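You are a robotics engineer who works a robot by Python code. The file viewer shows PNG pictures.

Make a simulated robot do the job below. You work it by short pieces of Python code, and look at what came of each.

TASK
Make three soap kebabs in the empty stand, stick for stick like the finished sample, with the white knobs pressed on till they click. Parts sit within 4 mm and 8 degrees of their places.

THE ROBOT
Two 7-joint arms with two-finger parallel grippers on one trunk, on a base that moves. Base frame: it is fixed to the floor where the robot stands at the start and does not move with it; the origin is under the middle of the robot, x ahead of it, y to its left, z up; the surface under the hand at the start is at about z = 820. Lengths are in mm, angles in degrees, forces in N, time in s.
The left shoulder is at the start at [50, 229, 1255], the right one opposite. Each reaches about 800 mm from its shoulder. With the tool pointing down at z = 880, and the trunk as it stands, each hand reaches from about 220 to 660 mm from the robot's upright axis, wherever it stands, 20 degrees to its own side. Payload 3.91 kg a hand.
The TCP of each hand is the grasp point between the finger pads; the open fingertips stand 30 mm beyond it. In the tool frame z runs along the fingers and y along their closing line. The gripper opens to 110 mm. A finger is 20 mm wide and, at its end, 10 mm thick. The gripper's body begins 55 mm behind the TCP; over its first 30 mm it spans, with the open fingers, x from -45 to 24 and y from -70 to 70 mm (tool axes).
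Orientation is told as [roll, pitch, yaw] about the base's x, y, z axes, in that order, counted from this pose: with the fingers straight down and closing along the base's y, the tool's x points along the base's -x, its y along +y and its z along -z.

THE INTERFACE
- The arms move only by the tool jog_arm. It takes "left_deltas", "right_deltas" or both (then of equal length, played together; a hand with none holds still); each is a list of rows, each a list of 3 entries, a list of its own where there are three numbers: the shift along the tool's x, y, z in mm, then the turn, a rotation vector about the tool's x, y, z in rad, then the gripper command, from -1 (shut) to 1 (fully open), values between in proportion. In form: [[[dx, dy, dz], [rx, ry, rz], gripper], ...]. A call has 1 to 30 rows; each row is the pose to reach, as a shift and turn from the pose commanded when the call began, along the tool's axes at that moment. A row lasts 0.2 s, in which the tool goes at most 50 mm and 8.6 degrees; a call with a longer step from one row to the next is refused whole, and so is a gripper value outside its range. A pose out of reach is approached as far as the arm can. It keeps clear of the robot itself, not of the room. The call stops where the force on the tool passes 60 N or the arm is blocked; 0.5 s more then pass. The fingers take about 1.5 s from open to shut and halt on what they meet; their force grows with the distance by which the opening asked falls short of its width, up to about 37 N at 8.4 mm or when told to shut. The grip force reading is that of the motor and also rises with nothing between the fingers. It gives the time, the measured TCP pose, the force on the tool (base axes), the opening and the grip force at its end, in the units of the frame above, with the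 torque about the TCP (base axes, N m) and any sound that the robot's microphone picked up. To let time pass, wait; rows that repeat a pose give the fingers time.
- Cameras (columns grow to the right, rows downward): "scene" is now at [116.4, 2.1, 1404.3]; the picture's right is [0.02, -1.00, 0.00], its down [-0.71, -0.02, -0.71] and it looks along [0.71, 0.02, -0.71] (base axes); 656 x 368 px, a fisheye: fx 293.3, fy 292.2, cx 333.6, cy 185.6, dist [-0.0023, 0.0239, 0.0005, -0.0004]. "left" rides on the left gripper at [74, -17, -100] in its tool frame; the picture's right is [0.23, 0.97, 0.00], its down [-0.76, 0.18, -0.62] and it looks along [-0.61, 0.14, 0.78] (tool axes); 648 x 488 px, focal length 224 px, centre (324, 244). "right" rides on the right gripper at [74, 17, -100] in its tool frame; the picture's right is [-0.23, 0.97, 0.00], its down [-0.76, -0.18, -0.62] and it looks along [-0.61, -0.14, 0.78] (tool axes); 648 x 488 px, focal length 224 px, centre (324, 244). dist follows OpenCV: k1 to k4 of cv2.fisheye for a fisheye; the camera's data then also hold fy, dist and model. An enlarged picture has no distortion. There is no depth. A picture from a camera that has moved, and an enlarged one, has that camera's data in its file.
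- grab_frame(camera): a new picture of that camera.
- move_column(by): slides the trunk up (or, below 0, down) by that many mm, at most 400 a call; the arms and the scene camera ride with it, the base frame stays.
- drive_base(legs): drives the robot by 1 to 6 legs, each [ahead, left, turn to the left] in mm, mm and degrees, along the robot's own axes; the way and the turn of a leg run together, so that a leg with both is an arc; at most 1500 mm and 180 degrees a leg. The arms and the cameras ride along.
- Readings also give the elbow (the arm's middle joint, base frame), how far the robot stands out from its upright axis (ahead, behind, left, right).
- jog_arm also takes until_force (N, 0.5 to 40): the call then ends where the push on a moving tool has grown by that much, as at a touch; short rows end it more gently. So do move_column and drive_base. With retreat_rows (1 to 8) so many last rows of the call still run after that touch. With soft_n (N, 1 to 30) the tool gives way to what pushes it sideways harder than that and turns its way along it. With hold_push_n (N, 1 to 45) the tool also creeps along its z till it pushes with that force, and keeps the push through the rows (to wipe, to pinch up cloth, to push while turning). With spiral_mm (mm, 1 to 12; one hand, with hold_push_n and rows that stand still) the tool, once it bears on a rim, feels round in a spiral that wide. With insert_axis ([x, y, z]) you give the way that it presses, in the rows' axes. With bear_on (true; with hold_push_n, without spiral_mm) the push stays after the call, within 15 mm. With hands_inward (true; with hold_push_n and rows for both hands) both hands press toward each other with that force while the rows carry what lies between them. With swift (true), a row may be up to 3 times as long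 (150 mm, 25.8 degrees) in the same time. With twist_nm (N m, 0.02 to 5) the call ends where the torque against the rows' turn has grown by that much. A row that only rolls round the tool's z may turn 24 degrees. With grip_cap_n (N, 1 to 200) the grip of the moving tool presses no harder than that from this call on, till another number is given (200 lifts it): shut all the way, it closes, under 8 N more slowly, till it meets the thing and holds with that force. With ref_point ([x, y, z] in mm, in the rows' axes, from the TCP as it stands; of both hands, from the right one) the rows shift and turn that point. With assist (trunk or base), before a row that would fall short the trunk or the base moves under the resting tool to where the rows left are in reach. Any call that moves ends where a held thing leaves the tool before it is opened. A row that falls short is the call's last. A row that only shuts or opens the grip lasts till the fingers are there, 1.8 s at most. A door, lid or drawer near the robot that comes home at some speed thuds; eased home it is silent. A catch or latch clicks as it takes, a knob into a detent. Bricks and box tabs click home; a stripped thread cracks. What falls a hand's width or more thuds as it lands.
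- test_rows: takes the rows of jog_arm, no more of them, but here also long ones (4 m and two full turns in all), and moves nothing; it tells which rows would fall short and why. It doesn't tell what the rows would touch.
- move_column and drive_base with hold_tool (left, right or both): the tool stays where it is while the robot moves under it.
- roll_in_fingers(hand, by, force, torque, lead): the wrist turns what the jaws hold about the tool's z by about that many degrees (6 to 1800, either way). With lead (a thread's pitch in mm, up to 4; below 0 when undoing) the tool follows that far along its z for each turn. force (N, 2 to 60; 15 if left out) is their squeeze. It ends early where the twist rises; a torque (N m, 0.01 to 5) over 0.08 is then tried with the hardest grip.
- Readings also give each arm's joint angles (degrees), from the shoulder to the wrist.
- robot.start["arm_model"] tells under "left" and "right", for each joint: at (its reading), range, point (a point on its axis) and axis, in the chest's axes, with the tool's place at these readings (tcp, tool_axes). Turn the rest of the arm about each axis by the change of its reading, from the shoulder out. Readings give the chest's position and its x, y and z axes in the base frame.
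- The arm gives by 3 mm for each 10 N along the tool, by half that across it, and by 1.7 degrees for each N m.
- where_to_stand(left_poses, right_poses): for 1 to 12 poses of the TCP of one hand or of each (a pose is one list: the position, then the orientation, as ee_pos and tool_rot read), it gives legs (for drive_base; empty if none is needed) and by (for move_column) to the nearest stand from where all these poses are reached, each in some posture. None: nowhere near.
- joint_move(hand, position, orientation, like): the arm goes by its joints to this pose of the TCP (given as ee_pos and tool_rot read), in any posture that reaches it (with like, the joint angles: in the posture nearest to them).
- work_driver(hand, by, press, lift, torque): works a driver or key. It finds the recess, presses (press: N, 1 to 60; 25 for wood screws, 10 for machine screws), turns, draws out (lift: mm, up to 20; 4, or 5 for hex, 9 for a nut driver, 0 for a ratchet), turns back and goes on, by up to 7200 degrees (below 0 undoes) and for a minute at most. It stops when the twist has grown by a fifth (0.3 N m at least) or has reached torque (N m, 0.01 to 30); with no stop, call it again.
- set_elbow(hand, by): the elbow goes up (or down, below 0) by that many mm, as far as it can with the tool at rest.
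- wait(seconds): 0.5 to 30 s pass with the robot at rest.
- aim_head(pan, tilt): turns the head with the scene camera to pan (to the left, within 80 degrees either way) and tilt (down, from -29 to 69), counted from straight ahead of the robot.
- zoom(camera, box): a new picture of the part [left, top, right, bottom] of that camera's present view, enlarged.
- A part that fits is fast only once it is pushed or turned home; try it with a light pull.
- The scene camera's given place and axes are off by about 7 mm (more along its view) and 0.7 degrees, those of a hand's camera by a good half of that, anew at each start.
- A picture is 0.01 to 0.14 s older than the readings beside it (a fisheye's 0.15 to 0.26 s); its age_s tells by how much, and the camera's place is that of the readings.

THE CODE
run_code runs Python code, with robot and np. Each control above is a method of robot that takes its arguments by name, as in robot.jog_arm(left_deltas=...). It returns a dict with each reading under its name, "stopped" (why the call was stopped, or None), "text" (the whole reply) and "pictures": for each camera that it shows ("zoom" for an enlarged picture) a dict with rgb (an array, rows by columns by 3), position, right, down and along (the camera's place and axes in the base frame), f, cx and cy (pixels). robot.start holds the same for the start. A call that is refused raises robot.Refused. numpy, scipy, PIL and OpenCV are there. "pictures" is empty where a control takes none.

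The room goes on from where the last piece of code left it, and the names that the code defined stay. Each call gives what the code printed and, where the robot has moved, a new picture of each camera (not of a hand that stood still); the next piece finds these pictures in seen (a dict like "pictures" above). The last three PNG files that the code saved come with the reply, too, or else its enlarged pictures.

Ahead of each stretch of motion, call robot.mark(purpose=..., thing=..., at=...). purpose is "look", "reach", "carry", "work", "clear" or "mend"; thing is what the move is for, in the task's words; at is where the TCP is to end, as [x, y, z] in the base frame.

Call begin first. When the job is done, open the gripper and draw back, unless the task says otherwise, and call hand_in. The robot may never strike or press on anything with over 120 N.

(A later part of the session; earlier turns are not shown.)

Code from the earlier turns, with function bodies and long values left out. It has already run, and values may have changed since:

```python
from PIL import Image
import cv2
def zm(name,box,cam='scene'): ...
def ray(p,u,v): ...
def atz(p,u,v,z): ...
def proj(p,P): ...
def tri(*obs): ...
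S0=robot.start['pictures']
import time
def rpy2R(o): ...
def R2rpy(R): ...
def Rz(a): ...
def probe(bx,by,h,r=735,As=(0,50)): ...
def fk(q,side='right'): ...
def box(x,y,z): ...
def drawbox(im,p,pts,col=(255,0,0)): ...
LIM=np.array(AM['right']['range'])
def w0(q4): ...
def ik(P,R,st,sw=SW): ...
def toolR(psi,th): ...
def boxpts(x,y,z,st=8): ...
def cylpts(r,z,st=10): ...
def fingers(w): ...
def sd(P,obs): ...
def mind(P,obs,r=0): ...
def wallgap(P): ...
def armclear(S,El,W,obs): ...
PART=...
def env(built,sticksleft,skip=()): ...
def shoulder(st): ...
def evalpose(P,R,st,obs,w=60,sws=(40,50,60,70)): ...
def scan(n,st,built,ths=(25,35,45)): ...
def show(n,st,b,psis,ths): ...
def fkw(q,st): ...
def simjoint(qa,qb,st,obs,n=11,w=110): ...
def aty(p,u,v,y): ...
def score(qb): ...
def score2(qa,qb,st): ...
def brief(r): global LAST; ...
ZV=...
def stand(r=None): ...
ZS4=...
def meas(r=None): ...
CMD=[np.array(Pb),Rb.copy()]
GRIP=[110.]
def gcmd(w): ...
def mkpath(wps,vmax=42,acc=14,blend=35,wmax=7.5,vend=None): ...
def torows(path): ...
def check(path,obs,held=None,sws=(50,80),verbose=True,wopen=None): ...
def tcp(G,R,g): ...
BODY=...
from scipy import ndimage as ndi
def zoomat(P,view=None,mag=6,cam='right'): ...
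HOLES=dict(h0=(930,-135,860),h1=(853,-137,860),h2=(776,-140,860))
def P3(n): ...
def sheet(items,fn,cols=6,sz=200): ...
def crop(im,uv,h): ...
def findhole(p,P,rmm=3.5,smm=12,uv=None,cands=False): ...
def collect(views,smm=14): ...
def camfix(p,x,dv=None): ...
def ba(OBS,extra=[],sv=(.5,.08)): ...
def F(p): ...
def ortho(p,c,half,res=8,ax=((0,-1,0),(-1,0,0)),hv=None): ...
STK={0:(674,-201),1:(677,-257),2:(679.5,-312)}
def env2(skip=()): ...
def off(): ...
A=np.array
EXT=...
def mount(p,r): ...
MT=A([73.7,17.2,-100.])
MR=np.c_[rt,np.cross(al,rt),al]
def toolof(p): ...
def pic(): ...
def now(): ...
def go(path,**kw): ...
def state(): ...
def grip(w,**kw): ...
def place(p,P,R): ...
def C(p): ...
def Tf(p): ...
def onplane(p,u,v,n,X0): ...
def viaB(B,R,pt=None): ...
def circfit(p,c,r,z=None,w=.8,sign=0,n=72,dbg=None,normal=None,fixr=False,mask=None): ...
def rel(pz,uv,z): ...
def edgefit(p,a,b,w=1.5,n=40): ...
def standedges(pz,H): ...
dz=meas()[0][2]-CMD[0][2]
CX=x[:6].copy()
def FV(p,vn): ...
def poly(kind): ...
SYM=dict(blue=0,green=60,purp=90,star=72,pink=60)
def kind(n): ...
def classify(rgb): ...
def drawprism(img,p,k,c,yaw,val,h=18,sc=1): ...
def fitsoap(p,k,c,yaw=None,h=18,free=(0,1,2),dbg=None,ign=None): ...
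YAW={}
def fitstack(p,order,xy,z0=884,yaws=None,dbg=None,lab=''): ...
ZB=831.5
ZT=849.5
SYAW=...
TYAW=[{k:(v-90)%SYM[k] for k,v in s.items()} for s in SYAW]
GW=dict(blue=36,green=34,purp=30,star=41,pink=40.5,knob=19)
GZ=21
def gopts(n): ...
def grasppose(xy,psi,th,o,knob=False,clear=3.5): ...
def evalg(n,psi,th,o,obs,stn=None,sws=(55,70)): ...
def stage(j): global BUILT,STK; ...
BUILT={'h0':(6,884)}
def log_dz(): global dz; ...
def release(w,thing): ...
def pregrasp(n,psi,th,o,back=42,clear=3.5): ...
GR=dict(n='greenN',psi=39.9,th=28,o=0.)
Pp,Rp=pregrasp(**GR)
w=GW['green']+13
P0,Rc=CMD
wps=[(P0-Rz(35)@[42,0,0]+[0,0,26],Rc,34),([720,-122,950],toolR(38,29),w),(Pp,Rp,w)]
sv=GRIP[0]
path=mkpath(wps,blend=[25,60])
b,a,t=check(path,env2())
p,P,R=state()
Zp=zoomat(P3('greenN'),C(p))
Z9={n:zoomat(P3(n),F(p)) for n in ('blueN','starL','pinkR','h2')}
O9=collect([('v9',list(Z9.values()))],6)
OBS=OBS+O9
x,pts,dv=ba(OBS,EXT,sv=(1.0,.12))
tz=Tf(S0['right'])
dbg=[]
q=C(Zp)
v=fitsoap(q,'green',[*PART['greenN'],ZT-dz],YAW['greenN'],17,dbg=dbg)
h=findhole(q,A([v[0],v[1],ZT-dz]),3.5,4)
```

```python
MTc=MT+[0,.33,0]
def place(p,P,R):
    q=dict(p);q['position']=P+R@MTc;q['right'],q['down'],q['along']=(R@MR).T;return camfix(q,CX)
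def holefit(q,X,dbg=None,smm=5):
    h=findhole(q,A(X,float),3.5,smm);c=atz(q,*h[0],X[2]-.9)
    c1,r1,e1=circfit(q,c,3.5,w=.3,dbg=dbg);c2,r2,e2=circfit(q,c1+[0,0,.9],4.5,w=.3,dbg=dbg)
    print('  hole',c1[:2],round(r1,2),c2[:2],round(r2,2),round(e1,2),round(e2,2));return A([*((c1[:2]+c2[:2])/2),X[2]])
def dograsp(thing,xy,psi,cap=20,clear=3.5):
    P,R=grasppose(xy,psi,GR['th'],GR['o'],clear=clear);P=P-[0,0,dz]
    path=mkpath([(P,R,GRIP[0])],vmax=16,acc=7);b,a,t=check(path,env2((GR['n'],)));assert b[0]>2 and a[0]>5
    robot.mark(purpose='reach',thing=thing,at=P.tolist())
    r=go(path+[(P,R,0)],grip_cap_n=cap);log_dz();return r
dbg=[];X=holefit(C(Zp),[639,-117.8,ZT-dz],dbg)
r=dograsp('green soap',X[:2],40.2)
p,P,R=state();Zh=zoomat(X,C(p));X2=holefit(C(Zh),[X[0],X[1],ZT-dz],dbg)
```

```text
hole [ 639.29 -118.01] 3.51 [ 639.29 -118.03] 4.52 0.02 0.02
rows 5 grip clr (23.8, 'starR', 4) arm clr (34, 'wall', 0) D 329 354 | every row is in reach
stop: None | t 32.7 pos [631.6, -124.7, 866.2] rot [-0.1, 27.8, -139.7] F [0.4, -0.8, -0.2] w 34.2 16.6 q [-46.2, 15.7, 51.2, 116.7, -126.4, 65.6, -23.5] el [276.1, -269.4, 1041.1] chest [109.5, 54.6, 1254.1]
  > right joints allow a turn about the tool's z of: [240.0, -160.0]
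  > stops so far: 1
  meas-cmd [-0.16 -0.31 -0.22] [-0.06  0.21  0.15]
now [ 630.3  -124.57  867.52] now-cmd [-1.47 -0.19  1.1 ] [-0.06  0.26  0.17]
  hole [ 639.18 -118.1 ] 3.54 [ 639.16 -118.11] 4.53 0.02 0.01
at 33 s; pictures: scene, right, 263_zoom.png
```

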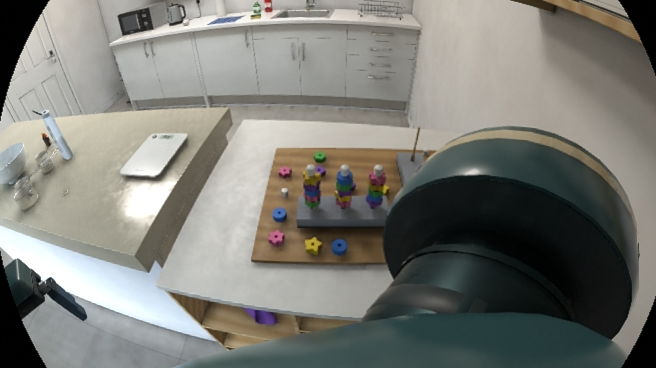

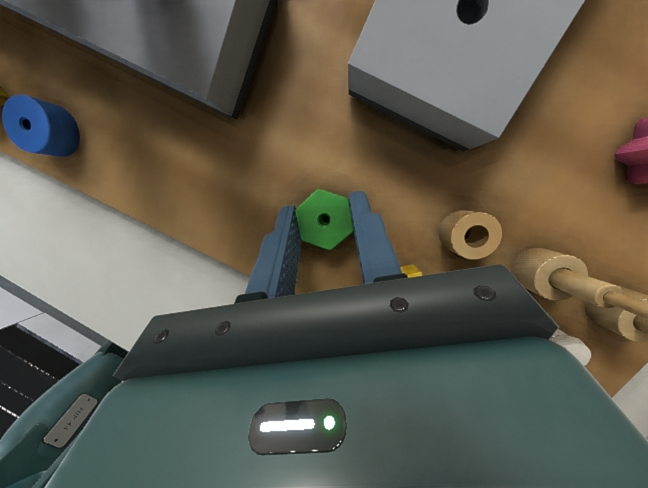

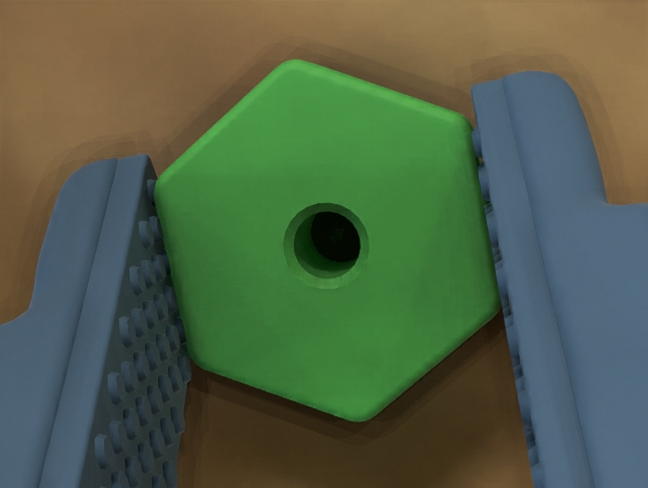

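```python
ZTIP=990.;ZCOL=884.
HELD={}
def sethold(X,k,yaw):
    P,R=CMD;HELD.update(k=k,pt=R.T@(X-P),rel=yaw-GR['psi'],th=GR['th'])
    rad,hh=(10,26) if k=='knob' else (21,18)
    HELD['pts']=(A([X+[rad*np.cos(a),rad*np.sin(a),-z] for a in np.arange(0,6.28,.4) for z in(0,hh)])-P)@R
def placehead(j,lo=-15):
    k=HELD['k'];s=SYM[k];return (TYAW[j][k]-HELD['rel']-lo)%s+lo
def carry(thing,j,psi,lift=45,via=(),short=31,above=8,blend=None,zt=None,run=True,hh=18):
    R=toolR(psi,HELD['th']);H=HOLES[f'h{j}'];X=A([H[0],H[1],(zt or ZTIP)+hh+above])-Rz(psi)@[short,0,0]
    wps=[(CMD[0]+(A(lift,float) if np.ndim(lift) else [0,0,lift]),CMD[1],0)]+[(A(Xv,float)-toolR(ps,HELD['th'])@HELD['pt'],toolR(ps,HELD['th']),0) for Xv,ps in via]+[(X-R@HELD['pt'],R,0)]
    path=mkpath(wps,acc=11,blend=blend or [30]+[70]*len(via));PART.pop(GR['n'],None)
    b,a,t=check(path,env2(),HELD['pts'],wopen=GW[HELD['k']]);GR['ppsi']=psi
    if not run: return path
    assert b[0]>2 and a[0]>5 and 'every row is in reach' in t
    robot.mark(purpose='carry',thing=thing,at=path[-1][0].tolist());r=go(path);log_dz();return r
def tipfit(q,X,dbg=None,uv=None):
    "stick tip: flat of r 1.7 on top, full 3 mm radius 1.5 lower"
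    if uv is None:
        im=cv2.GaussianBlur(np.ascontiguousarray(q['rgb']),(0,0),1).astype(float);best=None;t=np.linspace(0,6.28,24,endpoint=False);d_=np.c_[np.cos(t),np.sin(t),0*t]
        g=np.arange(-6,6.1,.25);Cs=A([[a,b,0] for a in g for b in g])+X
        def smp(r,z): uv=proj(q,(Cs[:,None]+r*d_+[0,0,z]).reshape(-1,3));return np.stack([ndi.map_coordinates(im[...,k],[uv[:,1],uv[:,0]],order=1,mode='nearest') for k in range(3)],-1).reshape(len(Cs),24,3)
        i_,o_=smp(2.6,-1.5),smp(3.5,-1.5);wood=(i_[...,0]-i_[...,2]);cen=smp(.9,0)
        s=np.minimum(np.linalg.norm(i_-o_,axis=2),50).mean(1)+np.minimum(wood,30).min(1)+.3*cen.mean((1,2))-2*cen.std(1).mean(1);c=Cs[s.argmax()]
    else: c=atz(q,*uv,X[2])
    c1,r1,e1=circfit(q,c,1.7,w=.3,dbg=dbg);c2,r2,e2=circfit(q,c1-[0,0,1.5],3,w=.3,dbg=dbg)
    print('  tip',c1[:2],round(r1,2),c2[:2],round(r2,2),round(e1,2),round(e2,2));return c1
def arrive(j):
    global dbg,Za,Xh,Xt
    p,P,R=state();dbg=[];X=CMD[0]+CMD[1]@HELD['pt'];H=HOLES[f'h{j}'];Xt0=A([H[0],H[1],ZTIP-dz])+np.r_[(CMD[0]-meas()[0])[:2],0]
    Za=zoomat((proj(C(p),X)+proj(C(p),Xt0))/2,p);q=C(Za)
    Xh=holefit(q,X,dbg);print('  slip',Xh-X);Xt=tipfit(q,Xt0,dbg);print('  tip-hole0',Xt[:2]-H[:2])
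    dbg.append((Za['rgb'],'view'));sheet(dbg,'dbg.png',5,260)
sethold(X2,'green',40.2);psi=placehead(0);print(psi,HELD['pt'])
r=carry('green soap',0,psi,via=[([760,-130,985],32)]);arrive(0)
```

```text
26.199999999999996 [ 0.74 -0.02 19.3 ]
rows 11 grip clr (15.4, 'knh0', 10) arm clr (27, 'wall', 3) D 334 488 | every row is in reach
stop: None | t 35.3 pos [866.8, -142.7, 1033.3] rot [0.0, 27.9, -153.7] F [-0.1, -0.6, -0.2] w 34.0 16.9 q [-29.8, 60.6, 55.2, 81.8, -115.9, 78.0, -6.8] el [504.7, -262.8, 1127.2] chest [109.5, 54.6, 1254.1]
  > right joints allow a turn about the tool's z of: [200.0, -170.0]
  > stops so far: 1
  meas-cmd [-0.01 -0.61  0.6 ] [-0.04  0.09  0.1 ]
now [ 866.26 -142.66 1034.45] now-cmd [-0.55 -0.57  1.75] [-0.09  0.13  0.02]
Traceback (most recent call last):
  File "code50", line 36, in <module>
    r=carry('green soap',0,psi,via=[([760,-130,985],32)]);arrive(0)
                                                          ~~~~~~^^^
  File "code50", line 33, in arrive
    Xh=holefit(q,X,dbg);print('  slip',Xh-X);Xt=tipfit(q,Xt0,dbg);print('  tip-hole0',Xt[:2]-H[:2])
  File "code49", line 6, in holefit
    h=findhole(q,A(X,float),3.5,smm);c=atz(q,*h[0],X[2]-.9)
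                                              ~^^^
TypeError: 'NoneType' object is not subscriptable
at 35 s; pictures: scene, right, 268_zoom.png
```

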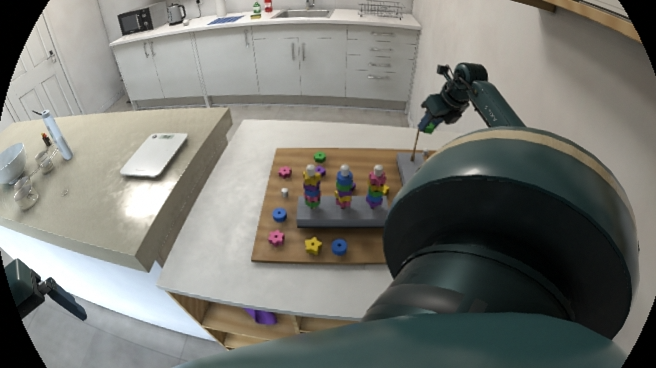

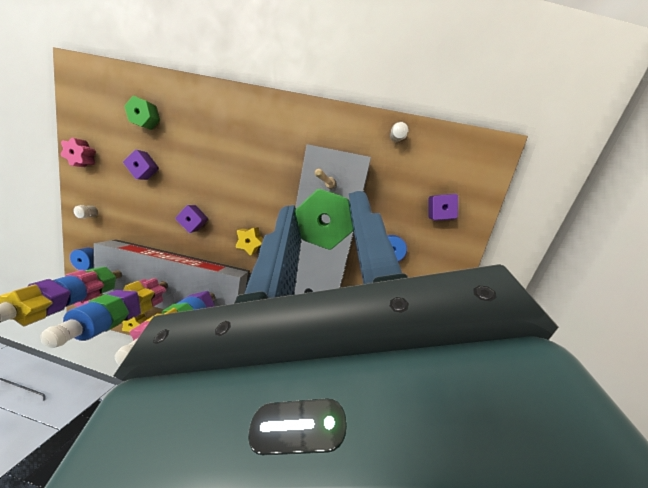

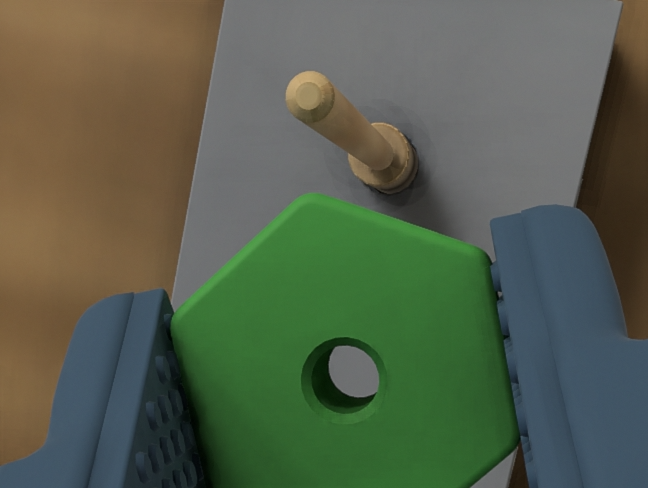

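```python
def holeheld(q,X,dbg):
    c2,r2,e2=circfit(q,X,4.5,w=.35,dbg=dbg);print('  hole',c2[:2],round(r2,2),round(e2,2))
    for it in range(1):
        c3,r3,e3=circfit(q,c2-[0,0,17.1],3.5,w=.45,fixr=True,dbg=dbg)
    print('  bottom-top',(c3-c2)[:2],round(e3,2));return c2,c3
def arrive(j):
    global dbg,Za,Xh,Xt,Xb
    p,P,R=state();dbg=[];X=CMD[0]+CMD[1]@HELD['pt'];H=HOLES[f'h{j}'];Xt0=A([H[0],H[1],ZTIP-dz])+np.r_[(CMD[0]-meas()[0])[:2],0]
    Za=zoomat((proj(C(p),X)+proj(C(p),Xt0))/2,p);q=C(Za)
    Xh,Xb=holeheld(q,X,dbg);print('  slip',Xh-X);Xt=tipfit(q,Xt0,dbg);print('  tip-hole0',Xt[:2]-H[:2])
    dbg.append((Za['rgb'],'view'));sheet(dbg,'dbg.png',5,260)
arrive(0)
```

```text
now [ 866.26 -142.66 1034.45] now-cmd [-0.55 -0.57  1.75] [-0.09  0.13  0.02]
  hole [ 875.55 -137.79] 4.53 0.01
  bottom-top [-0.03  0.1 ] 0.02
  slip [ 0.03 -0.    0.  ]
  tip [ 904.18 -123.03] 1.59 [ 904.2  -122.99] 2.99 0.03 0.02
  tip-hole0 [0.85 1.07]
at 35 s; pictures: dbg.png
```

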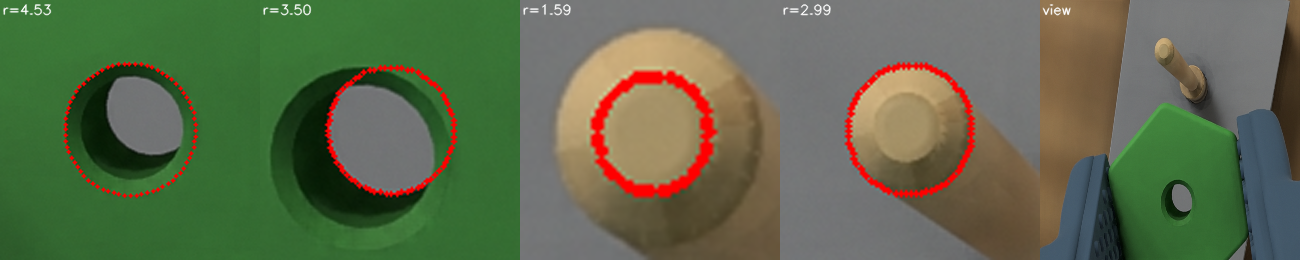

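```python
def thread(thing,j,i,dpsi=0):
    "i = place in the stack, 0 at the bottom"
    R=Rz(dpsi)@CMD[1];pt=CMD[1].T@(Xh-CMD[0]);d=(Xb-Xh)[:2];d=d if np.linalg.norm(d)<1.5 else 0*d
    top=A([*(Xt[:2]-d),Xt[2]+18]);seat=ZCOL+18*(i+1)-dz;X0=Xh
    pts_=[X0+(top+[0,0,6]-X0)*s for s in(.12,.34,.6,.82,.95)]+[top+[0,0,z] for z in (4.5,2.5,.8,-1,-3,-6)]
    n=int(np.ceil((top[2]-6-seat-5)/8));pts_+=[A([*top[:2],z]) for z in np.linspace(top[2]-6,seat+5,n+1)[1:]]+[A([*top[:2],seat+z]) for z in(2.5,1,0)]
    Rs=[Rz(dpsi*s)@CMD[1] for s in(.12,.34,.6,.82,.95)]+[R]*(len(pts_)-5)
    path=[(X-Rr@pt,Rr,0) for X,Rr in zip(pts_,Rs)]
    b,a,t=check(path,env2((f'kh{j}',f'knh{j}')),wopen=GW[HELD['k']]+11);assert b[0]>2 and a[0]>5 and 'every row is in reach' in t
    robot.mark(purpose='carry',thing=thing,at=path[-1][0].tolist());z0=dz
    r=go(path,until_force=6)
    if r['stopped']: CMD[0]=A([*path[-1][0][:2],meas()[0][2]-z0]);CMD[1]=R
    zz=(meas()[0]+R@pt)[2];print('  soap top',round(zz,1),'seat',ZCOL+18*(i+1));BUILT[f'h{j}']=(22,ZCOL+18*(i+1));return abs(zz-ZCOL-18*(i+1))<3
ok=thread('green soap',0,0);p,P,R=state();Zh=zoomat((322,225),p,4)
```

```text
rows 26 grip clr (18.9, 'stand', 25) arm clr (75, 'st1', 25) D 491 536 | every row is in reach
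stop: None | t 42.6 pos [895.7, -127.5, 921.0] rot [0.2, 28.2, -153.7] F [-0.1, 0.2, 2.2] w 34.0 16.7 q [-17.3, 60.6, 30.3, 65.5, -114.3, 59.6, -11.6] el [524.9, -237.4, 1112.1] chest [109.1, 54.7, 1254.3]
  > right joints allow a turn about the tool's z of: [210.0, -160.0]
  > stops so far: 1
  meas-cmd [ 0.23 -0.07  2.9 ] [-0.07 -0.26  0.01]
  soap top 904.3 seat 902.0
now [ 895.32 -127.34  921.87] now-cmd [-0.15  0.09  3.77] [ 0.   -0.09  0.18]
at 43 s; pictures: scene, right, 275_zoom.png
```

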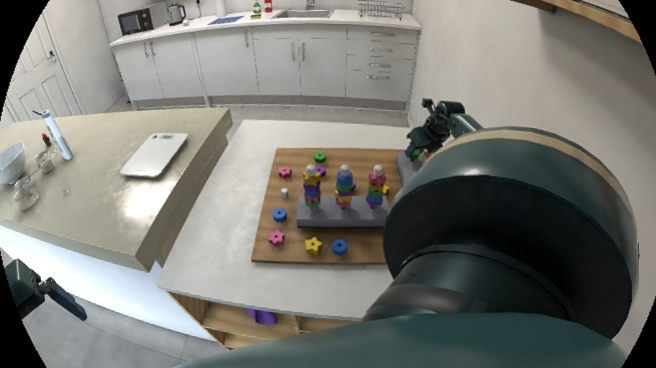

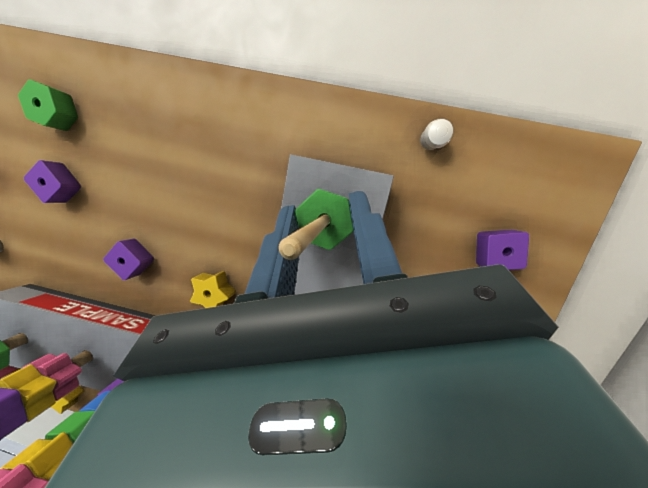

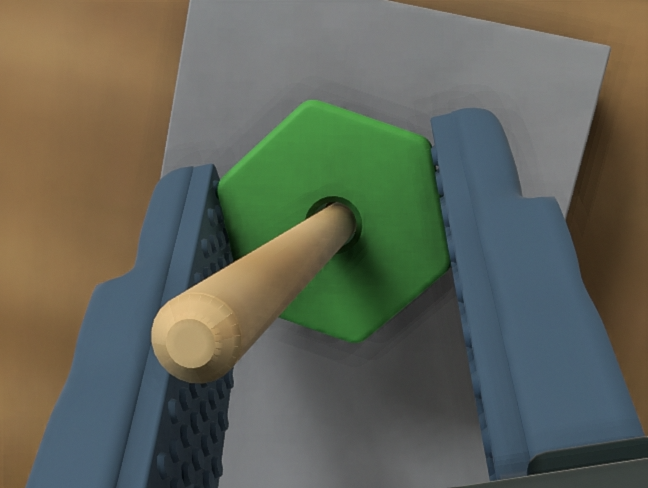

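```python
def nextpick(prev,thing,n,psi,th,o=0.,via=(),out=(42,26),blend=None,run=True,extra=12,back=42,clear=3.5,wrel=None):
    global GR,Zp,dbg,X,vfit
    G2=dict(n=n,psi=psi,th=th,o=o);Pp,Rp=pregrasp(**G2,back=back,clear=clear);w=GW[kind(n)]+extra;w0_=wrel or max(GW[HELD['k']]+12,0)
    P0,Rc=CMD;wps=[(P0-Rz(GR['ppsi'])@[out[0],0,0]+[0,0,out[1]],Rc,w0_)]+[(A(Pv,float),toolR(ps,tv),w) for Pv,ps,tv in via]+[(Pp,Rp,w)]
    sv=GRIP[0];GRIP[0]=w0_;path=mkpath(wps,blend=blend or [25]+[70]*len(via));o_=env2()
    for k_ in list(o_):
        if k_.startswith('kh') and np.hypot(*(A(o_[k_][:2])-P0[:2]))<30: o_[k_]=(*o_[k_][:2],GW[HELD['k']]/2-2,o_[k_][3])
    b,a,t=check(path,o_,sws=(55,80));GRIP[0]=sv
    if not run: return path
    assert b[0]>2 and a[0]>5 and 'every row is in reach' in t
    release(w0_,prev);GR=G2
    robot.mark(purpose='reach',thing=thing,at=Pp.tolist());go(path);log_dz();look()
def look():
    global Zp,dbg,X,vfit
    n=GR['n'];p,P,R=state();X0=A([*PART[n],ZT-dz]);dbg=[]
    if kind(n)=='knob': X0[2]=ZB+26-dz;Zp=zoomat(X0,C(p));return
    Zp=zoomat(X0,C(p));q=C(Zp)
    X=holefit(q,X0,dbg);vfit=fitsoap(q,kind(n),X,YAW.get(n),17,free=(2,),dbg=dbg) if SYM[kind(n)] else None;print('  fit',vfit,'map',PART[n]);sheet(dbg,'dbg.png',4,260)
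path=nextpick('green soap','pink soap','pinkLfar',26.6,25,via=[([850,60,975],28,26),([835,215,955],27,25)],run=False)
print([P.round().tolist() for P,R,w in path])
r=ik(*grasppose(PART['pinkLfar'],26.6,25,0),stand(),A([40.,55,70,85]));print(r[2],r[1],[armclear(shoulder(stand()),e_,grasppose(PART['pinkLfar'],26.6,25,0)[0]-190*toolR(26.6,25)[:,2],env2()) for e_ in r[1]])
```

```text
rows 14 grip clr (7.5, 'kh0', 0) arm clr (44, 'skn1', 13) D 471 545 | every row is in reach
[[887.0, -131.0, 924.0], [869.0, -139.0, 937.0], [856.0, -111.0, 949.0], [855.0, -72.0, 955.0], [853.0, -32.0, 961.0], [852.0, 8.0, 967.0], [850.0, 48.0, 970.0], [847.0, 88.0, 970.0], [843.0, 127.0, 966.0], [840.0, 167.0, 961.0], [837.0, 205.0, 950.0], [837.0, 234.0, 931.0], [838.0, 247.0, 914.0], [838.0, 252.0, 907.0]]
568.007011204641 [[ 560.19   10.17 1064.36]
 [ 577.38   -2.85 1084.47]
 [ 592.84   -9.58 1108.67]
 [ 605.5    -9.57 1135.31]] [(6.731660191719598, 'skn0'), (13.474903025774438, 'skn0'), (21.72448872244282, 'skn0'), (29.33919087254597, 'skn0')]
at 43 s; pictures: scene
```

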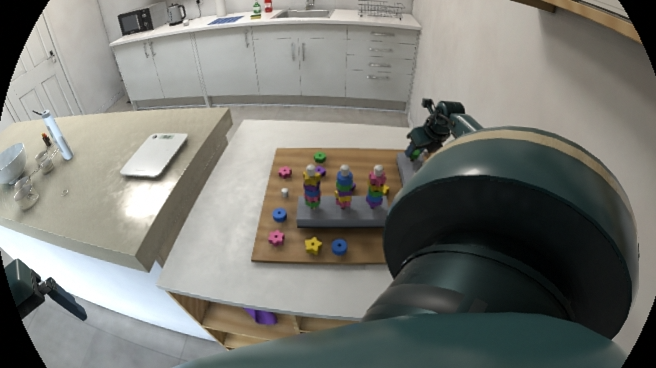

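```python
nextpick('green soap','pink soap','pinkLfar',26.6,22,via=[([850,60,975],28,25),([838,215,955],27,22)])
def armnow(P=None,R=None):
    "clearance of the arm as it stands, or at pose P,R with the present swivel"
    Pm,Rm=meas();el=A(LAST['right_elbow']);sws=np.arange(10,120,2.);r=ik(Pm,Rm,stand(),sws);s=sws[np.linalg.norm(r[1]-el,axis=1).argmin()]
    if P is not None: Pm,Rm=P,R;el=ik(P,R,stand(),A([s]))[1][0]
    return s,armclear(shoulder(stand()),el,Pm-190*Rm[:,2],env2())
print(armnow(),armnow(*grasppose(X[:2],26.6,22,0)))
Zs=robot.zoom(camera='scene',box=[260,100,420,230])
```

```text
rows 14 grip clr (7.5, 'kh0', 0) arm clr (48, 'skn1', 13) D 473 554 | every row is in reach
stop: None | t 43.2 pos [895.9, -126.7, 919.2] rot [0.2, 28.2, -153.7] F [0.2, -0.2, -0.7] w 46.1 0.0 q [-17.3, 60.4, 30.2, 65.5, -114.4, 59.4, -11.6] el [521.7, -231.7, 1111.4] chest [109.4, 54.6, 1254.2]
  > right joints allow a turn about the tool's z of: [210.0, -160.0]
  > stops so far: 1
  meas-cmd [0.43 0.73 1.1 ] [-0.07 -0.26  0.01]
stop: None | t 46.3 pos [839.0, 251.0, 908.4] rot [0.0, 21.9, -153.4] F [0.5, 0.0, 0.6] w 52.0 0.1 q [43.5, 37.0, -26.7, 58.3, -145.1, 73.2, 26.3] el [578.2, -7.4, 1085.2] chest [109.5, 54.6, 1253.9]
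  > right joints allow a turn about the tool's z of: [150.0, -210.0]
  > stops so far: 1
  meas-cmd [-0.83 -1.5   0.61] [-0.04  0.09  0.  ]
now [838.92 250.61 909.38] now-cmd [-0.9  -1.9   1.59] [-0.1   0.18 -0.09]
Traceback (most recent call last):
  File "code54", line 2, in <module>
    nextpick('green soap','pink soap','pinkLfar',26.6,22,via=[([850,60,975],28,25),([838,215,955],27,22)])
    ~~~~~~~~^^^^^^^^^^^^^^^^^^^^^^^^^^^^^^^^^^^^^^^^^^^^^^^^^^^^^^^^^^^^^^^^^^^^^^^^^^^^^^^^^^^^^^^^^^^^^^
  File "code53", line 13, in nextpick
    robot.mark(purpose='reach',thing=thing,at=Pp.tolist());go(path);log_dz();look()
                                                                             ~~~~^^
  File "code53", line 19, in look
    X=holefit(q,X0,dbg);vfit=fitsoap(q,kind(n),X,YAW.get(n),17,free=(2,),dbg=dbg) if SYM[kind(n)] else None;print('  fit',vfit,'map',PART[n]);sheet(dbg,'dbg.png',4,260)
  File "code49", line 6, in holefit
    h=findhole(q,A(X,float),3.5,smm);c=atz(q,*h[0],X[2]-.9)
                                              ~^^^
TypeError: 'NoneType' object is not subscriptable
at 46 s; pictures: scene, right, 283_zoom.png
```

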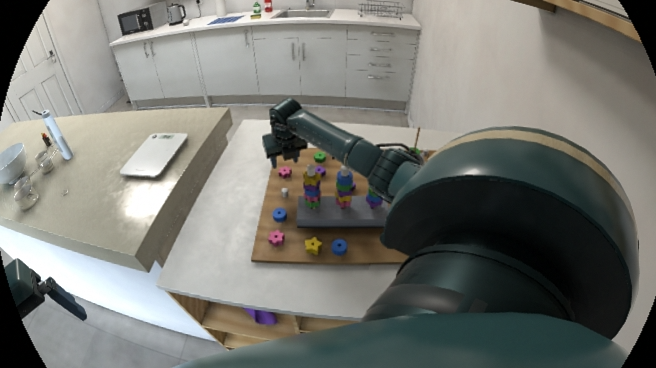

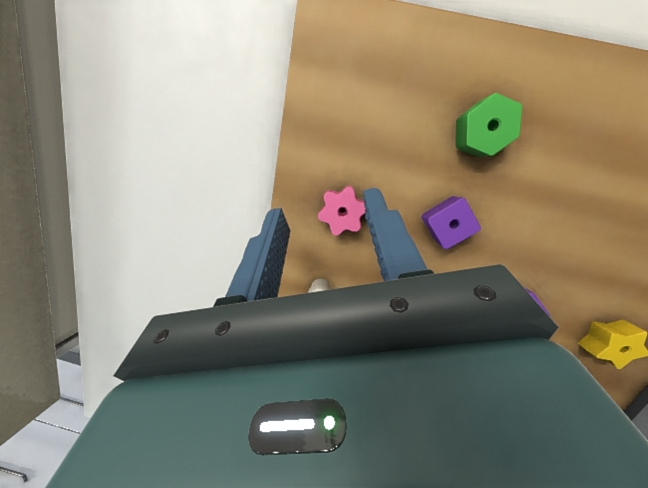

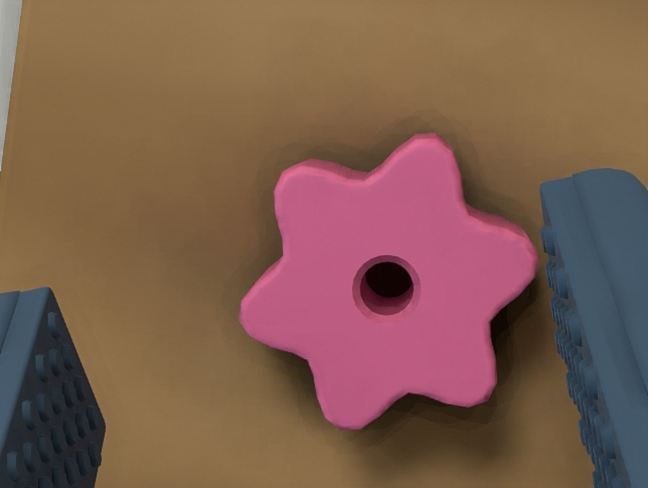

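```python
p,P,R=state()
for n in ('pinkLfar','greenfar','purp1','starmid'):
    z=zoomat(P3(n),F(p));q=F(z);h=findhole(q,A([*PART[n],ZT]),3.5,16);print(n,np.round(PART[n],1),None if h is None else atz(q,*h[0],ZT-.5), proj(q,[*PART[n],ZT]),None if h is None else h[0])
print([(o[0],atz(FV(o[2],o[0]),*o[3],ZT-.5)) for o in OBS if o[1]=='pinkLfar'])
def armnow(P=None,R=None):
    Pm,Rm=meas();el=A(LAST['right_elbow']);sws=np.arange(10,120,2.);r=ik(Pm,Rm,stand(),sws);s=sws[np.linalg.norm(r[1]-el,axis=1).argmin()]
    if P is not None: Pm,Rm=P,R;el=ik(P,R,stand(),A([s]))[1][0]
    return s,armclear(shoulder(stand()),el,Pm-190*Rm[:,2],env2())
print(armnow())
Zs=robot.zoom(camera='scene',box=[260,100,420,230])
```

```text
now [838.9  250.33 909.56] now-cmd [-0.92 -2.18  1.77] [-0.04  0.14 -0.1 ]
pinkLfar [854.  259.6] None [321.68 247.17] None
greenfar [931.9 161.6] [931.89 160.02 849.  ] [342.9  239.51] [353.27 243.63]
purp1 [861.1 157.9] [860.88 156.43 849.  ] [338.28 249.89] [346.19 253.83]
starmid [796.  -24.4] [795.62 -26.62 849.  ] [498.38 262.45] [507.61 265.79]
[('v2', array([853.45, 259.48, 849.  ])), ('v3', array([852.85, 259.54, 849.  ])), ('v7', array([854.25, 258.85, 849.  ]))]
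(np.float64(48.0), (43.67149972248867, 'skn1'))
at 47 s; pictures: 288_zoom.png, 289_zoom.png, 290_zoom.png
```

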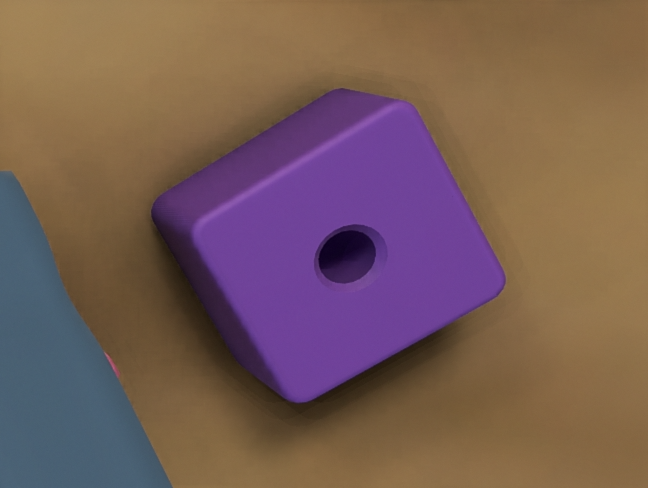

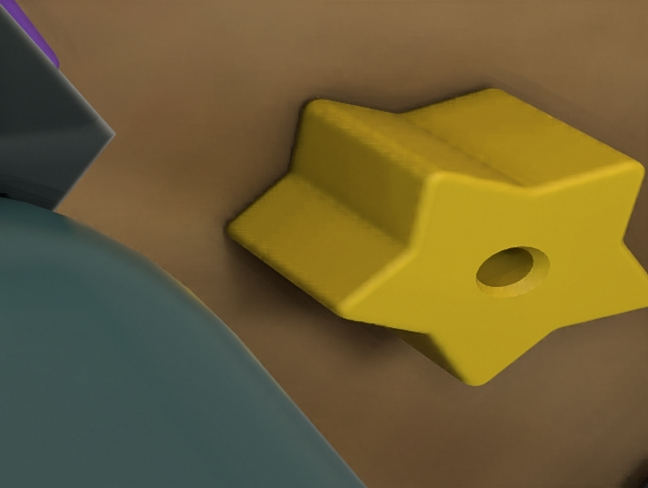

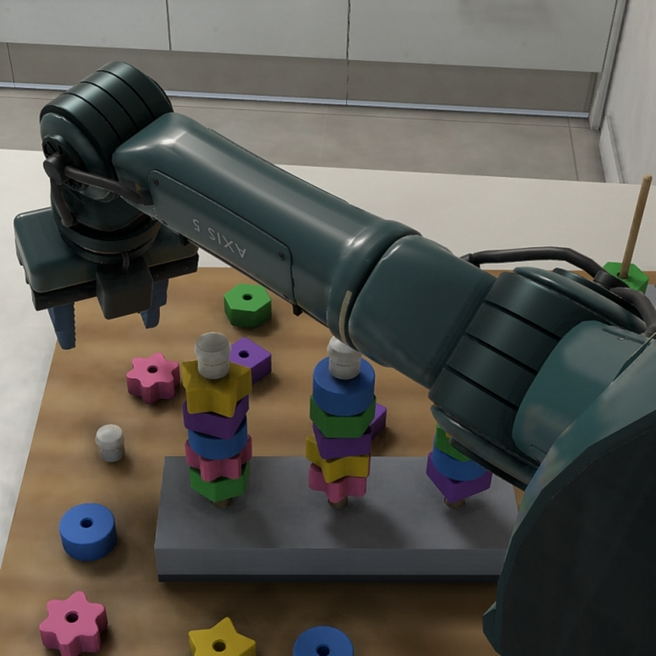

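```python
print(proj(F(p),[*PART['pinkLfar'],ZT]),proj(C(p),[*PART['pinkLfar'],ZT]),atz(F(p),342,211,ZT))
zs=Zs['pictures']['zoom'];print(atz(ZS4[0],213,253,ZT),atz(zs,152,369,ZT),'green',atz(ZS4[0],495,134,ZT),atz(zs,247,297,ZT))
z=zoomat(P3('pinkLfar'),F(p));print({k:v for k,v in z.items() if k!='rgb'},{k:v for k,v in Zp.items() if k!='rgb'})
print(atz(C(Zp),387,287,ZT),atz(F(Zp),387,287,ZT))
```

```text
[324.61 198.02] [326.45 200.4 ] [847.69 243.54 849.5 ]
[873.7  253.82 849.5 ] [859.14 219.21 849.5 ] green [950.58 154.66 849.5 ] [950.9  154.66 849.5 ]
{'position': array([ 874.5,  248.8, 1029.8]), 'right': array([ 0.25, -0.97, -0.09]), 'down': array([-0.92, -0.26,  0.29]), 'along': array([-0.3 ,  0.01, -0.95]), 'f': 1344.5, 'cx': 318.0, 'cy': 523.0, 'age_s': 0.029} {'position': array([ 874.6,  249.2, 1029.6]), 'right': array([ 0.25, -0.97, -0.08]), 'down': array([-0.92, -0.26,  0.29]), 'along': array([-0.31,  0.01, -0.95]), 'f': 1344.5, 'cx': 306.0, 'cy': 505.0, 'age_s': 0.051}
[850.8  249.69 849.5 ] [849.36 247.96 849.5 ]
at 47 s; pictures: 291_zoom.png
```

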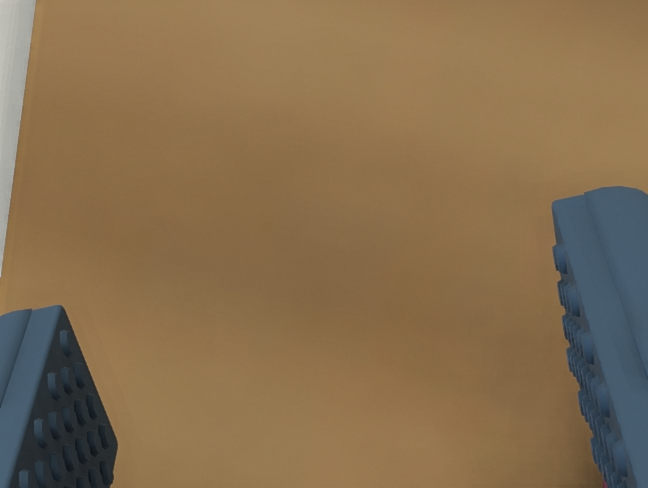

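```python
for i in range(3):
    g=robot.zoom(camera='scene',box=[260,140,340,220])['pictures']['zoom'];m=classify(g['rgb'])==4;m[:,330:]=0;m[430:]=0
    lab,nl=ndi.label(m);l=np.argmax(np.bincount(lab.ravel())[1:])+1;print(ndi.center_of_mass(lab==l),(lab==l).sum());time.sleep(.7)
p=pic();Image.fromarray(np.hstack([cv2.resize(g['rgb'],(488,488)),p['rgb']])).save('st.png')
```

```text
(np.float64(299.6212522045855), np.float64(292.55364491475603)) 6804
(np.float64(299.62100926879504), np.float64(292.55112549654257)) 6797
(np.float64(299.6827262044653), np.float64(292.5349588719154)) 6808
at 47 s; pictures: st.png
```

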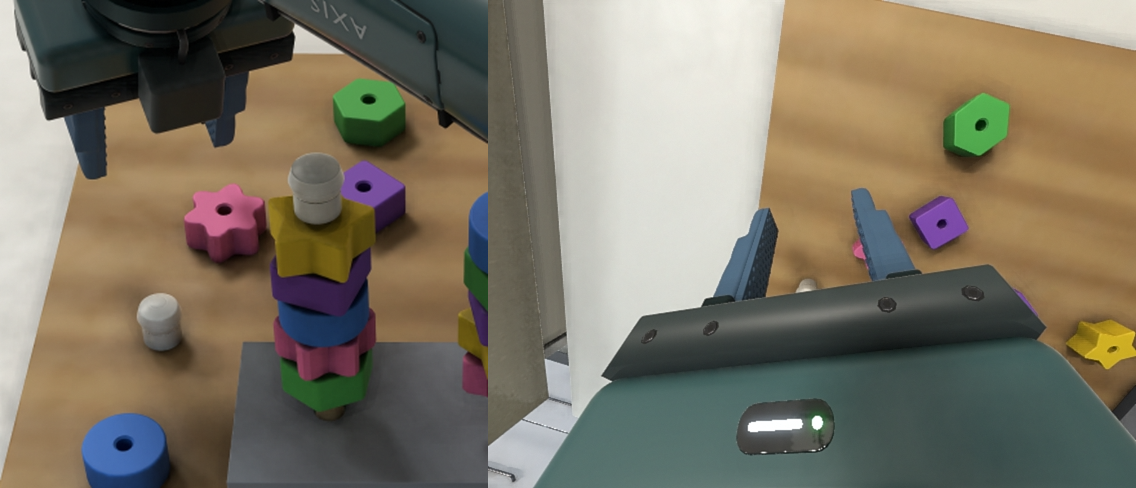

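```python
dbg=[];c0=atz(ZS4[0],213,253,ZT);v0=fitsoap(ZS4[0],'pink',c0,56.6,17,dbg=dbg)
c1=atz(g,301,282,ZT);h=findhole(g,c1,3.5,6);c1=atz(g,*h[0],ZT);v1=fitsoap(g,'pink',c1,None,17,dbg=dbg);print(v0,v1)
PART['pinkLfar']=tuple(A(PART['pinkLfar'])+v1[:2]-v0[:2]);YAW['pinkLfar']=(56.6+v1[2]-v0[2])%60;print(PART['pinkLfar'],YAW['pinkLfar'])
sheet(dbg,'dbg.png',2,300)
for psi,o in gopts('pinkLfar'):
    for th in (16,22): print(psi,th,evalg('pinkLfar',psi,th,o,env2(('pinkLfar',)),sws=(45,60)))
```

```text
[873.85 254.11  55.48  17.  ] [858.24 218.85  53.76  17.  ]
(np.float64(838.4206849325371), np.float64(224.3482292029085)) 54.87738120236658
-35.1 16 (596, 25, 'purp1', [31, 36], 'skn0', 24, 5)
-35.1 22 (591, 25, 'purp1', [24, 29], 'skn0', 17, 5)
24.9 16 (564, 14, 'purp1', [19, 28], 'skn1', 31, 5)
24.9 22 (547, 14, 'purp1', [10, 18], 'skn1', 26, 5)
84.9 16 (591, 31, 'knob3', [30, 37], 'skn1', 46, 6)
84.9 22 (584, 30, 'purp1', [21, 30], 'skn1', 49, 6)
at 47 s; pictures: dbg.png
```

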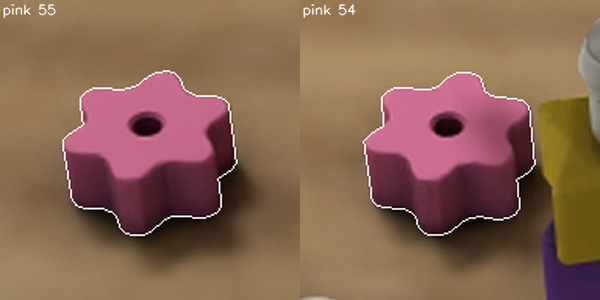

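```python
GR=dict(n='pinkLfar',psi=25.,th=18,o=0.);Pp,Rp=pregrasp(**GR,back=34)
path=mkpath([(Pp,Rp,GRIP[0])],vmax=20,acc=8);b,a,t=check(path,env2(),sws=(42,60));assert b[0]>5 and a[0]>10
robot.mark(purpose='reach',thing='pink soap',at=Pp.tolist());go(path);log_dz();look()
print(armnow(),armnow(*grasppose(X[:2],25,18,0)))
```

```text
rows 4 grip clr (20.1, 'pinkLfar', 2) arm clr (32, 'skn1', 3) D 541 552 | every row is in reach
stop: None | t 48.0 pos [827.2, 219.1, 899.6] rot [-0.3, 18.0, -155.0] F [0.8, -0.6, -0.1] w 52.0 0.0 q [38.9, 40.7, -25.1, 63.5, -141.5, 77.0, 27.8] el [578.5, -34.9, 1077.6] chest [109.5, 54.5, 1253.9]
  > right joints allow a turn about the tool's z of: [150.0, -210.0]
  > stops so far: 1
  meas-cmd [-0.52 -0.26 -0.6 ] [0.26 0.12 0.09]
now [825.3  217.22 902.01] now-cmd [-2.42 -2.14  1.8 ] [0.11 0.25 0.05]
Traceback (most recent call last):
  File "code59", line 4, in <module>
    robot.mark(purpose='reach',thing='pink soap',at=Pp.tolist());go(path);log_dz();look()
                                                                                   ~~~~^^
  File "code53", line 19, in look
    X=holefit(q,X0,dbg);vfit=fitsoap(q,kind(n),X,YAW.get(n),17,free=(2,),dbg=dbg) if SYM[kind(n)] else None;print('  fit',vfit,'map',PART[n]);sheet(dbg,'dbg.png',4,260)
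  File "code49", line 6, in holefit
    h=findhole(q,A(X,float),3.5,smm);c=atz(q,*h[0],X[2]-.9)
                                              ~^^^
TypeError: 'NoneType' object is not subscriptable
at 48 s; pictures: scene, right, 299_zoom.png
```

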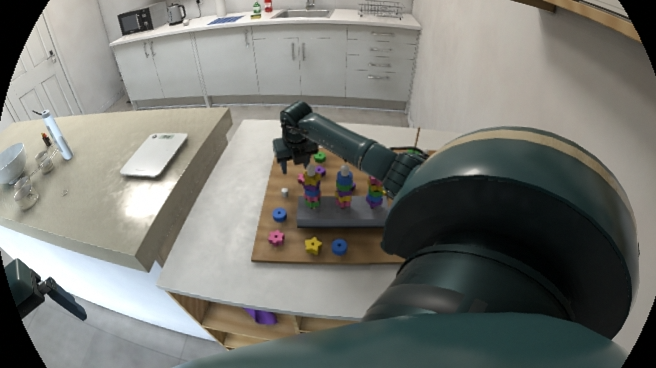

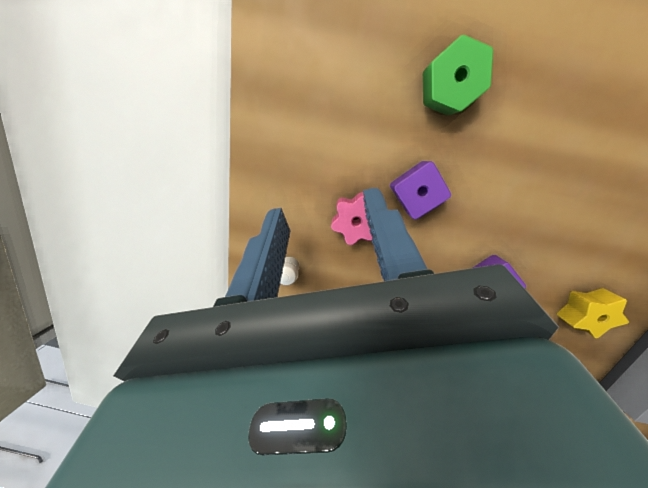

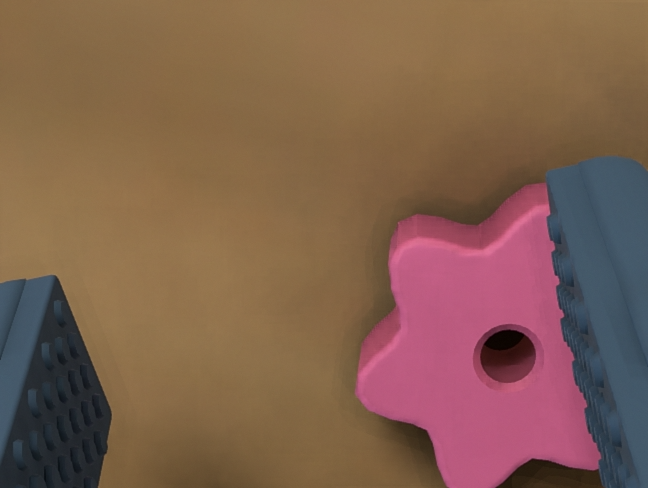

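```python
def pinkpos():
    p=pic();z=zoomat((356,220),p,4);q=C(z);X0=atz(C(p),356,220,ZT-dz);h=findhole(q,X0,3.5,18);return z,None if h is None else atz(q,*h[0],ZT-dz-.9)
z,X_=pinkpos();print(X_)
r=robot.wait(seconds=1.0);brief(r)
z,X_=pinkpos();print(X_)
```

```text
[830.07 198.31 849.2 ]
stop: None | t 49.0 pos [827.4, 217.8, 899.4] rot [-0.2, 17.9, -154.9] F [0.0, -0.6, -0.1] w 52.0 0.0 q [39.0, 40.6, -25.1, 63.3, -141.5, 77.0, 27.7] el [577.1, -32.5, 1078.0] chest [109.5, 54.6, 1253.9]
  > stops so far: 1
[829.89 197.77 849.2 ]
at 49 s; pictures: scene, 302_zoom.png, 305_zoom.png
```

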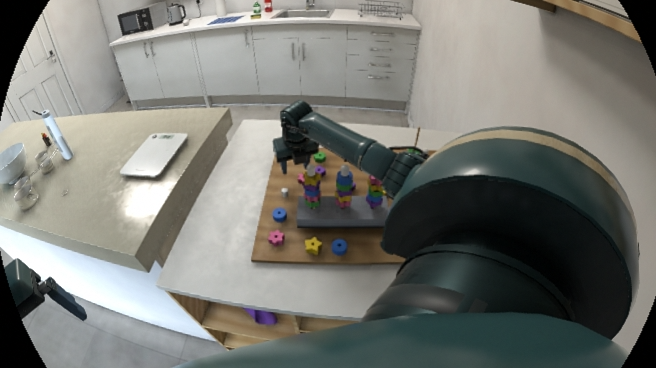

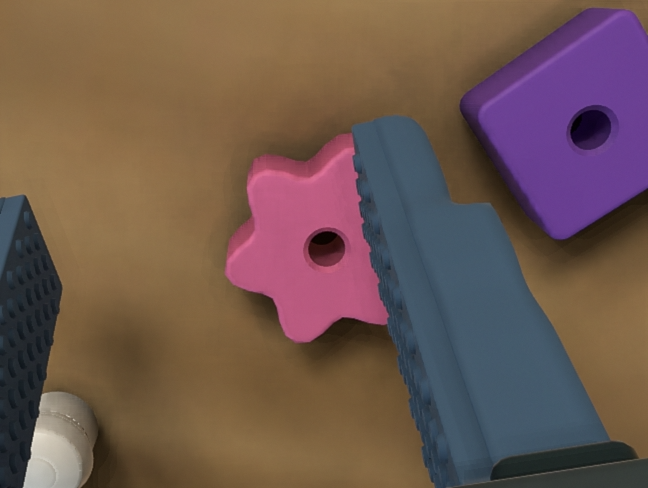

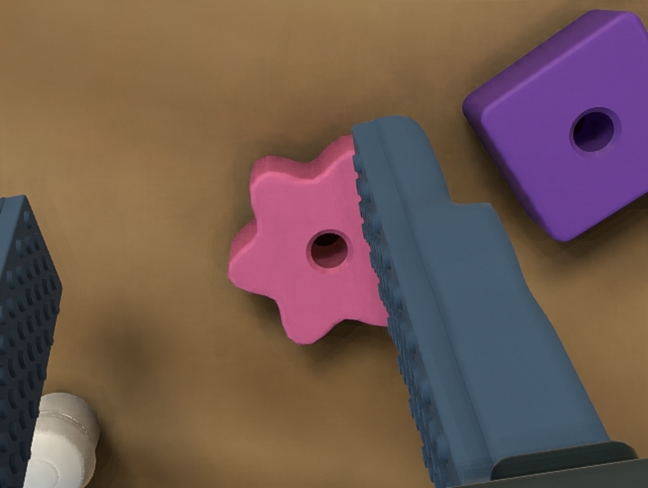

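```python
log_dz();q=C(z);dbg=[];X=holefit(q,X_+[0,0,.9],dbg)
cl=classify(z['rgb']);hsv=cv2.cvtColor(np.ascontiguousarray(z['rgb']),cv2.COLOR_RGB2HSV);fing=ndi.binary_dilation(ndi.binary_opening((hsv[...,0]>95)&(hsv[...,0]<115),iterations=2),iterations=4)
v=fitsoap(q,'pink',X,None,17,free=(2,),dbg=dbg,ign=fing);print(v)
Xp=holefit(q,[*PART['purp1'],ZT-dz],dbg);vp=fitsoap(q,'purp',Xp,YAW['purp1'],17,free=(2,),dbg=dbg);print(vp)
sheet(dbg,'dbg.png',6,200)
PART['pinkLfar']=tuple(X[:2]-(Xp[:2]-PART['purp1']));YAW['pinkLfar']=v[2];print(PART['pinkLfar'])
_env2=env2
def env2(skip=()):
    o=_env2(skip)
    for n in list(o):
        if n in YAW and kind(n) in('purp','star','pink'):
            k=kind(n);x_,y_=o[n][:2];o[n]=(x_,y_,15,850);rr,rc=dict(purp=(14,6.7),star=(16.5,5.2),pink=(15.5,4.8))[k]
            for i in range(360//SYM[k]): a=np.radians(YAW[n]+SYM[k]*i);o[f'{n}.{i}']=(x_+rr*np.cos(a),y_+rr*np.sin(a),rc,850)
    return o
for psi,o in gopts('pinkLfar'):
    for th in (12,18): print(psi,th,evalg('pinkLfar',psi,th,o,env2(('pinkLfar',)),sws=(42,60)))
```

```text
hole [829.54 197.49] 3.49 [829.54 197.49] 4.5 0.03 0.02
[829.54 197.49  58.12  17.  ]
  hole [861.98 157.68] 3.51 [861.96 157.65] 4.53 0.03 0.02
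[861.97 157.67   4.81  17.  ]
(np.float64(828.7158146561887), np.float64(197.688622332023))
-31.9 12 (577, 19, 'purp1.2', [22, 32], 'skn0', 27, 5)
-31.9 18 (570, 18, 'purp1.2', [15, 23], 'skn0', 20, 5)
28.1 12 (557, -2, 'purp1.1', [15, 27], 'skn1', 34, 5)
28.1 18 (539, -3, 'purp1.1', [7, 19], 'skn1', 29, 5)
88.1 12 (580, 7, 'purp1.1', [24, 35], 'skn1', 41, 6)
88.1 18 (574, 7, 'purp1.1', [20, 32], 'skn1', 45, 6)
at 49 s; pictures: dbg.png
```

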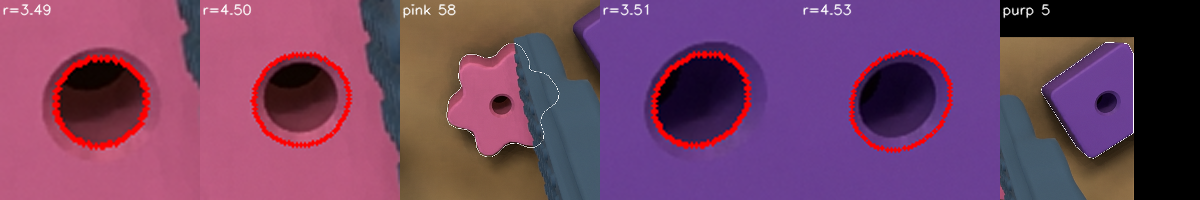

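```python
GR=dict(n='pinkLfar',psi=-31.9,th=15,o=0.);Pp,Rp=pregrasp(**GR,back=30)
path=mkpath([(Pp,Rp,GRIP[0])],acc=14);b,a,t=check(path,env2(),sws=(42,60));assert b[0]>5 and a[0]>10
robot.mark(purpose='reach',thing='pink soap',at=Pp.tolist());go(path);log_dz();look()
print(armnow(),armnow(*grasppose(X[:2],-31.9,15,0)))
```

```text
rows 11 grip clr (15.8, 'pinkLfar.3', 6) arm clr (32, 'skn1', 0) D 541 561 | every row is in reach
stop: None | t 51.4 pos [820.4, 203.3, 896.1] rot [-0.2, 15.0, 148.0] F [0.3, 0.6, 0.3] w 52.0 0.1 q [47.4, 38.3, -35.4, 55.1, -144.7, 88.0, 85.7] el [588.0, -2.4, 1096.5] chest [109.5, 54.6, 1253.6]
  > right joints allow a turn about the tool's z of: [90.0, -270.0]
  > stops so far: 1
  meas-cmd [-0.38  0.67 -0.21] [ 0.16 -0.1  -0.05]
now [819.27 203.62 898.41] now-cmd [-1.51  0.99  2.1 ] [ 0.37  0.04 -0.04]
  hole [829.23 196.25] 3.51 [829.2  196.27] 4.52 0.02 0.02
  fit [829.22 196.26  58.42  17.  ] map (np.float64(828.7158146561887), np.float64(197.688622332023))
(np.float64(54.0), (45.23111032551769, 'skn0')) (np.float64(54.0), (24.441990349558047, 'skn0'))
at 51 s; pictures: scene, right, dbg.png
```

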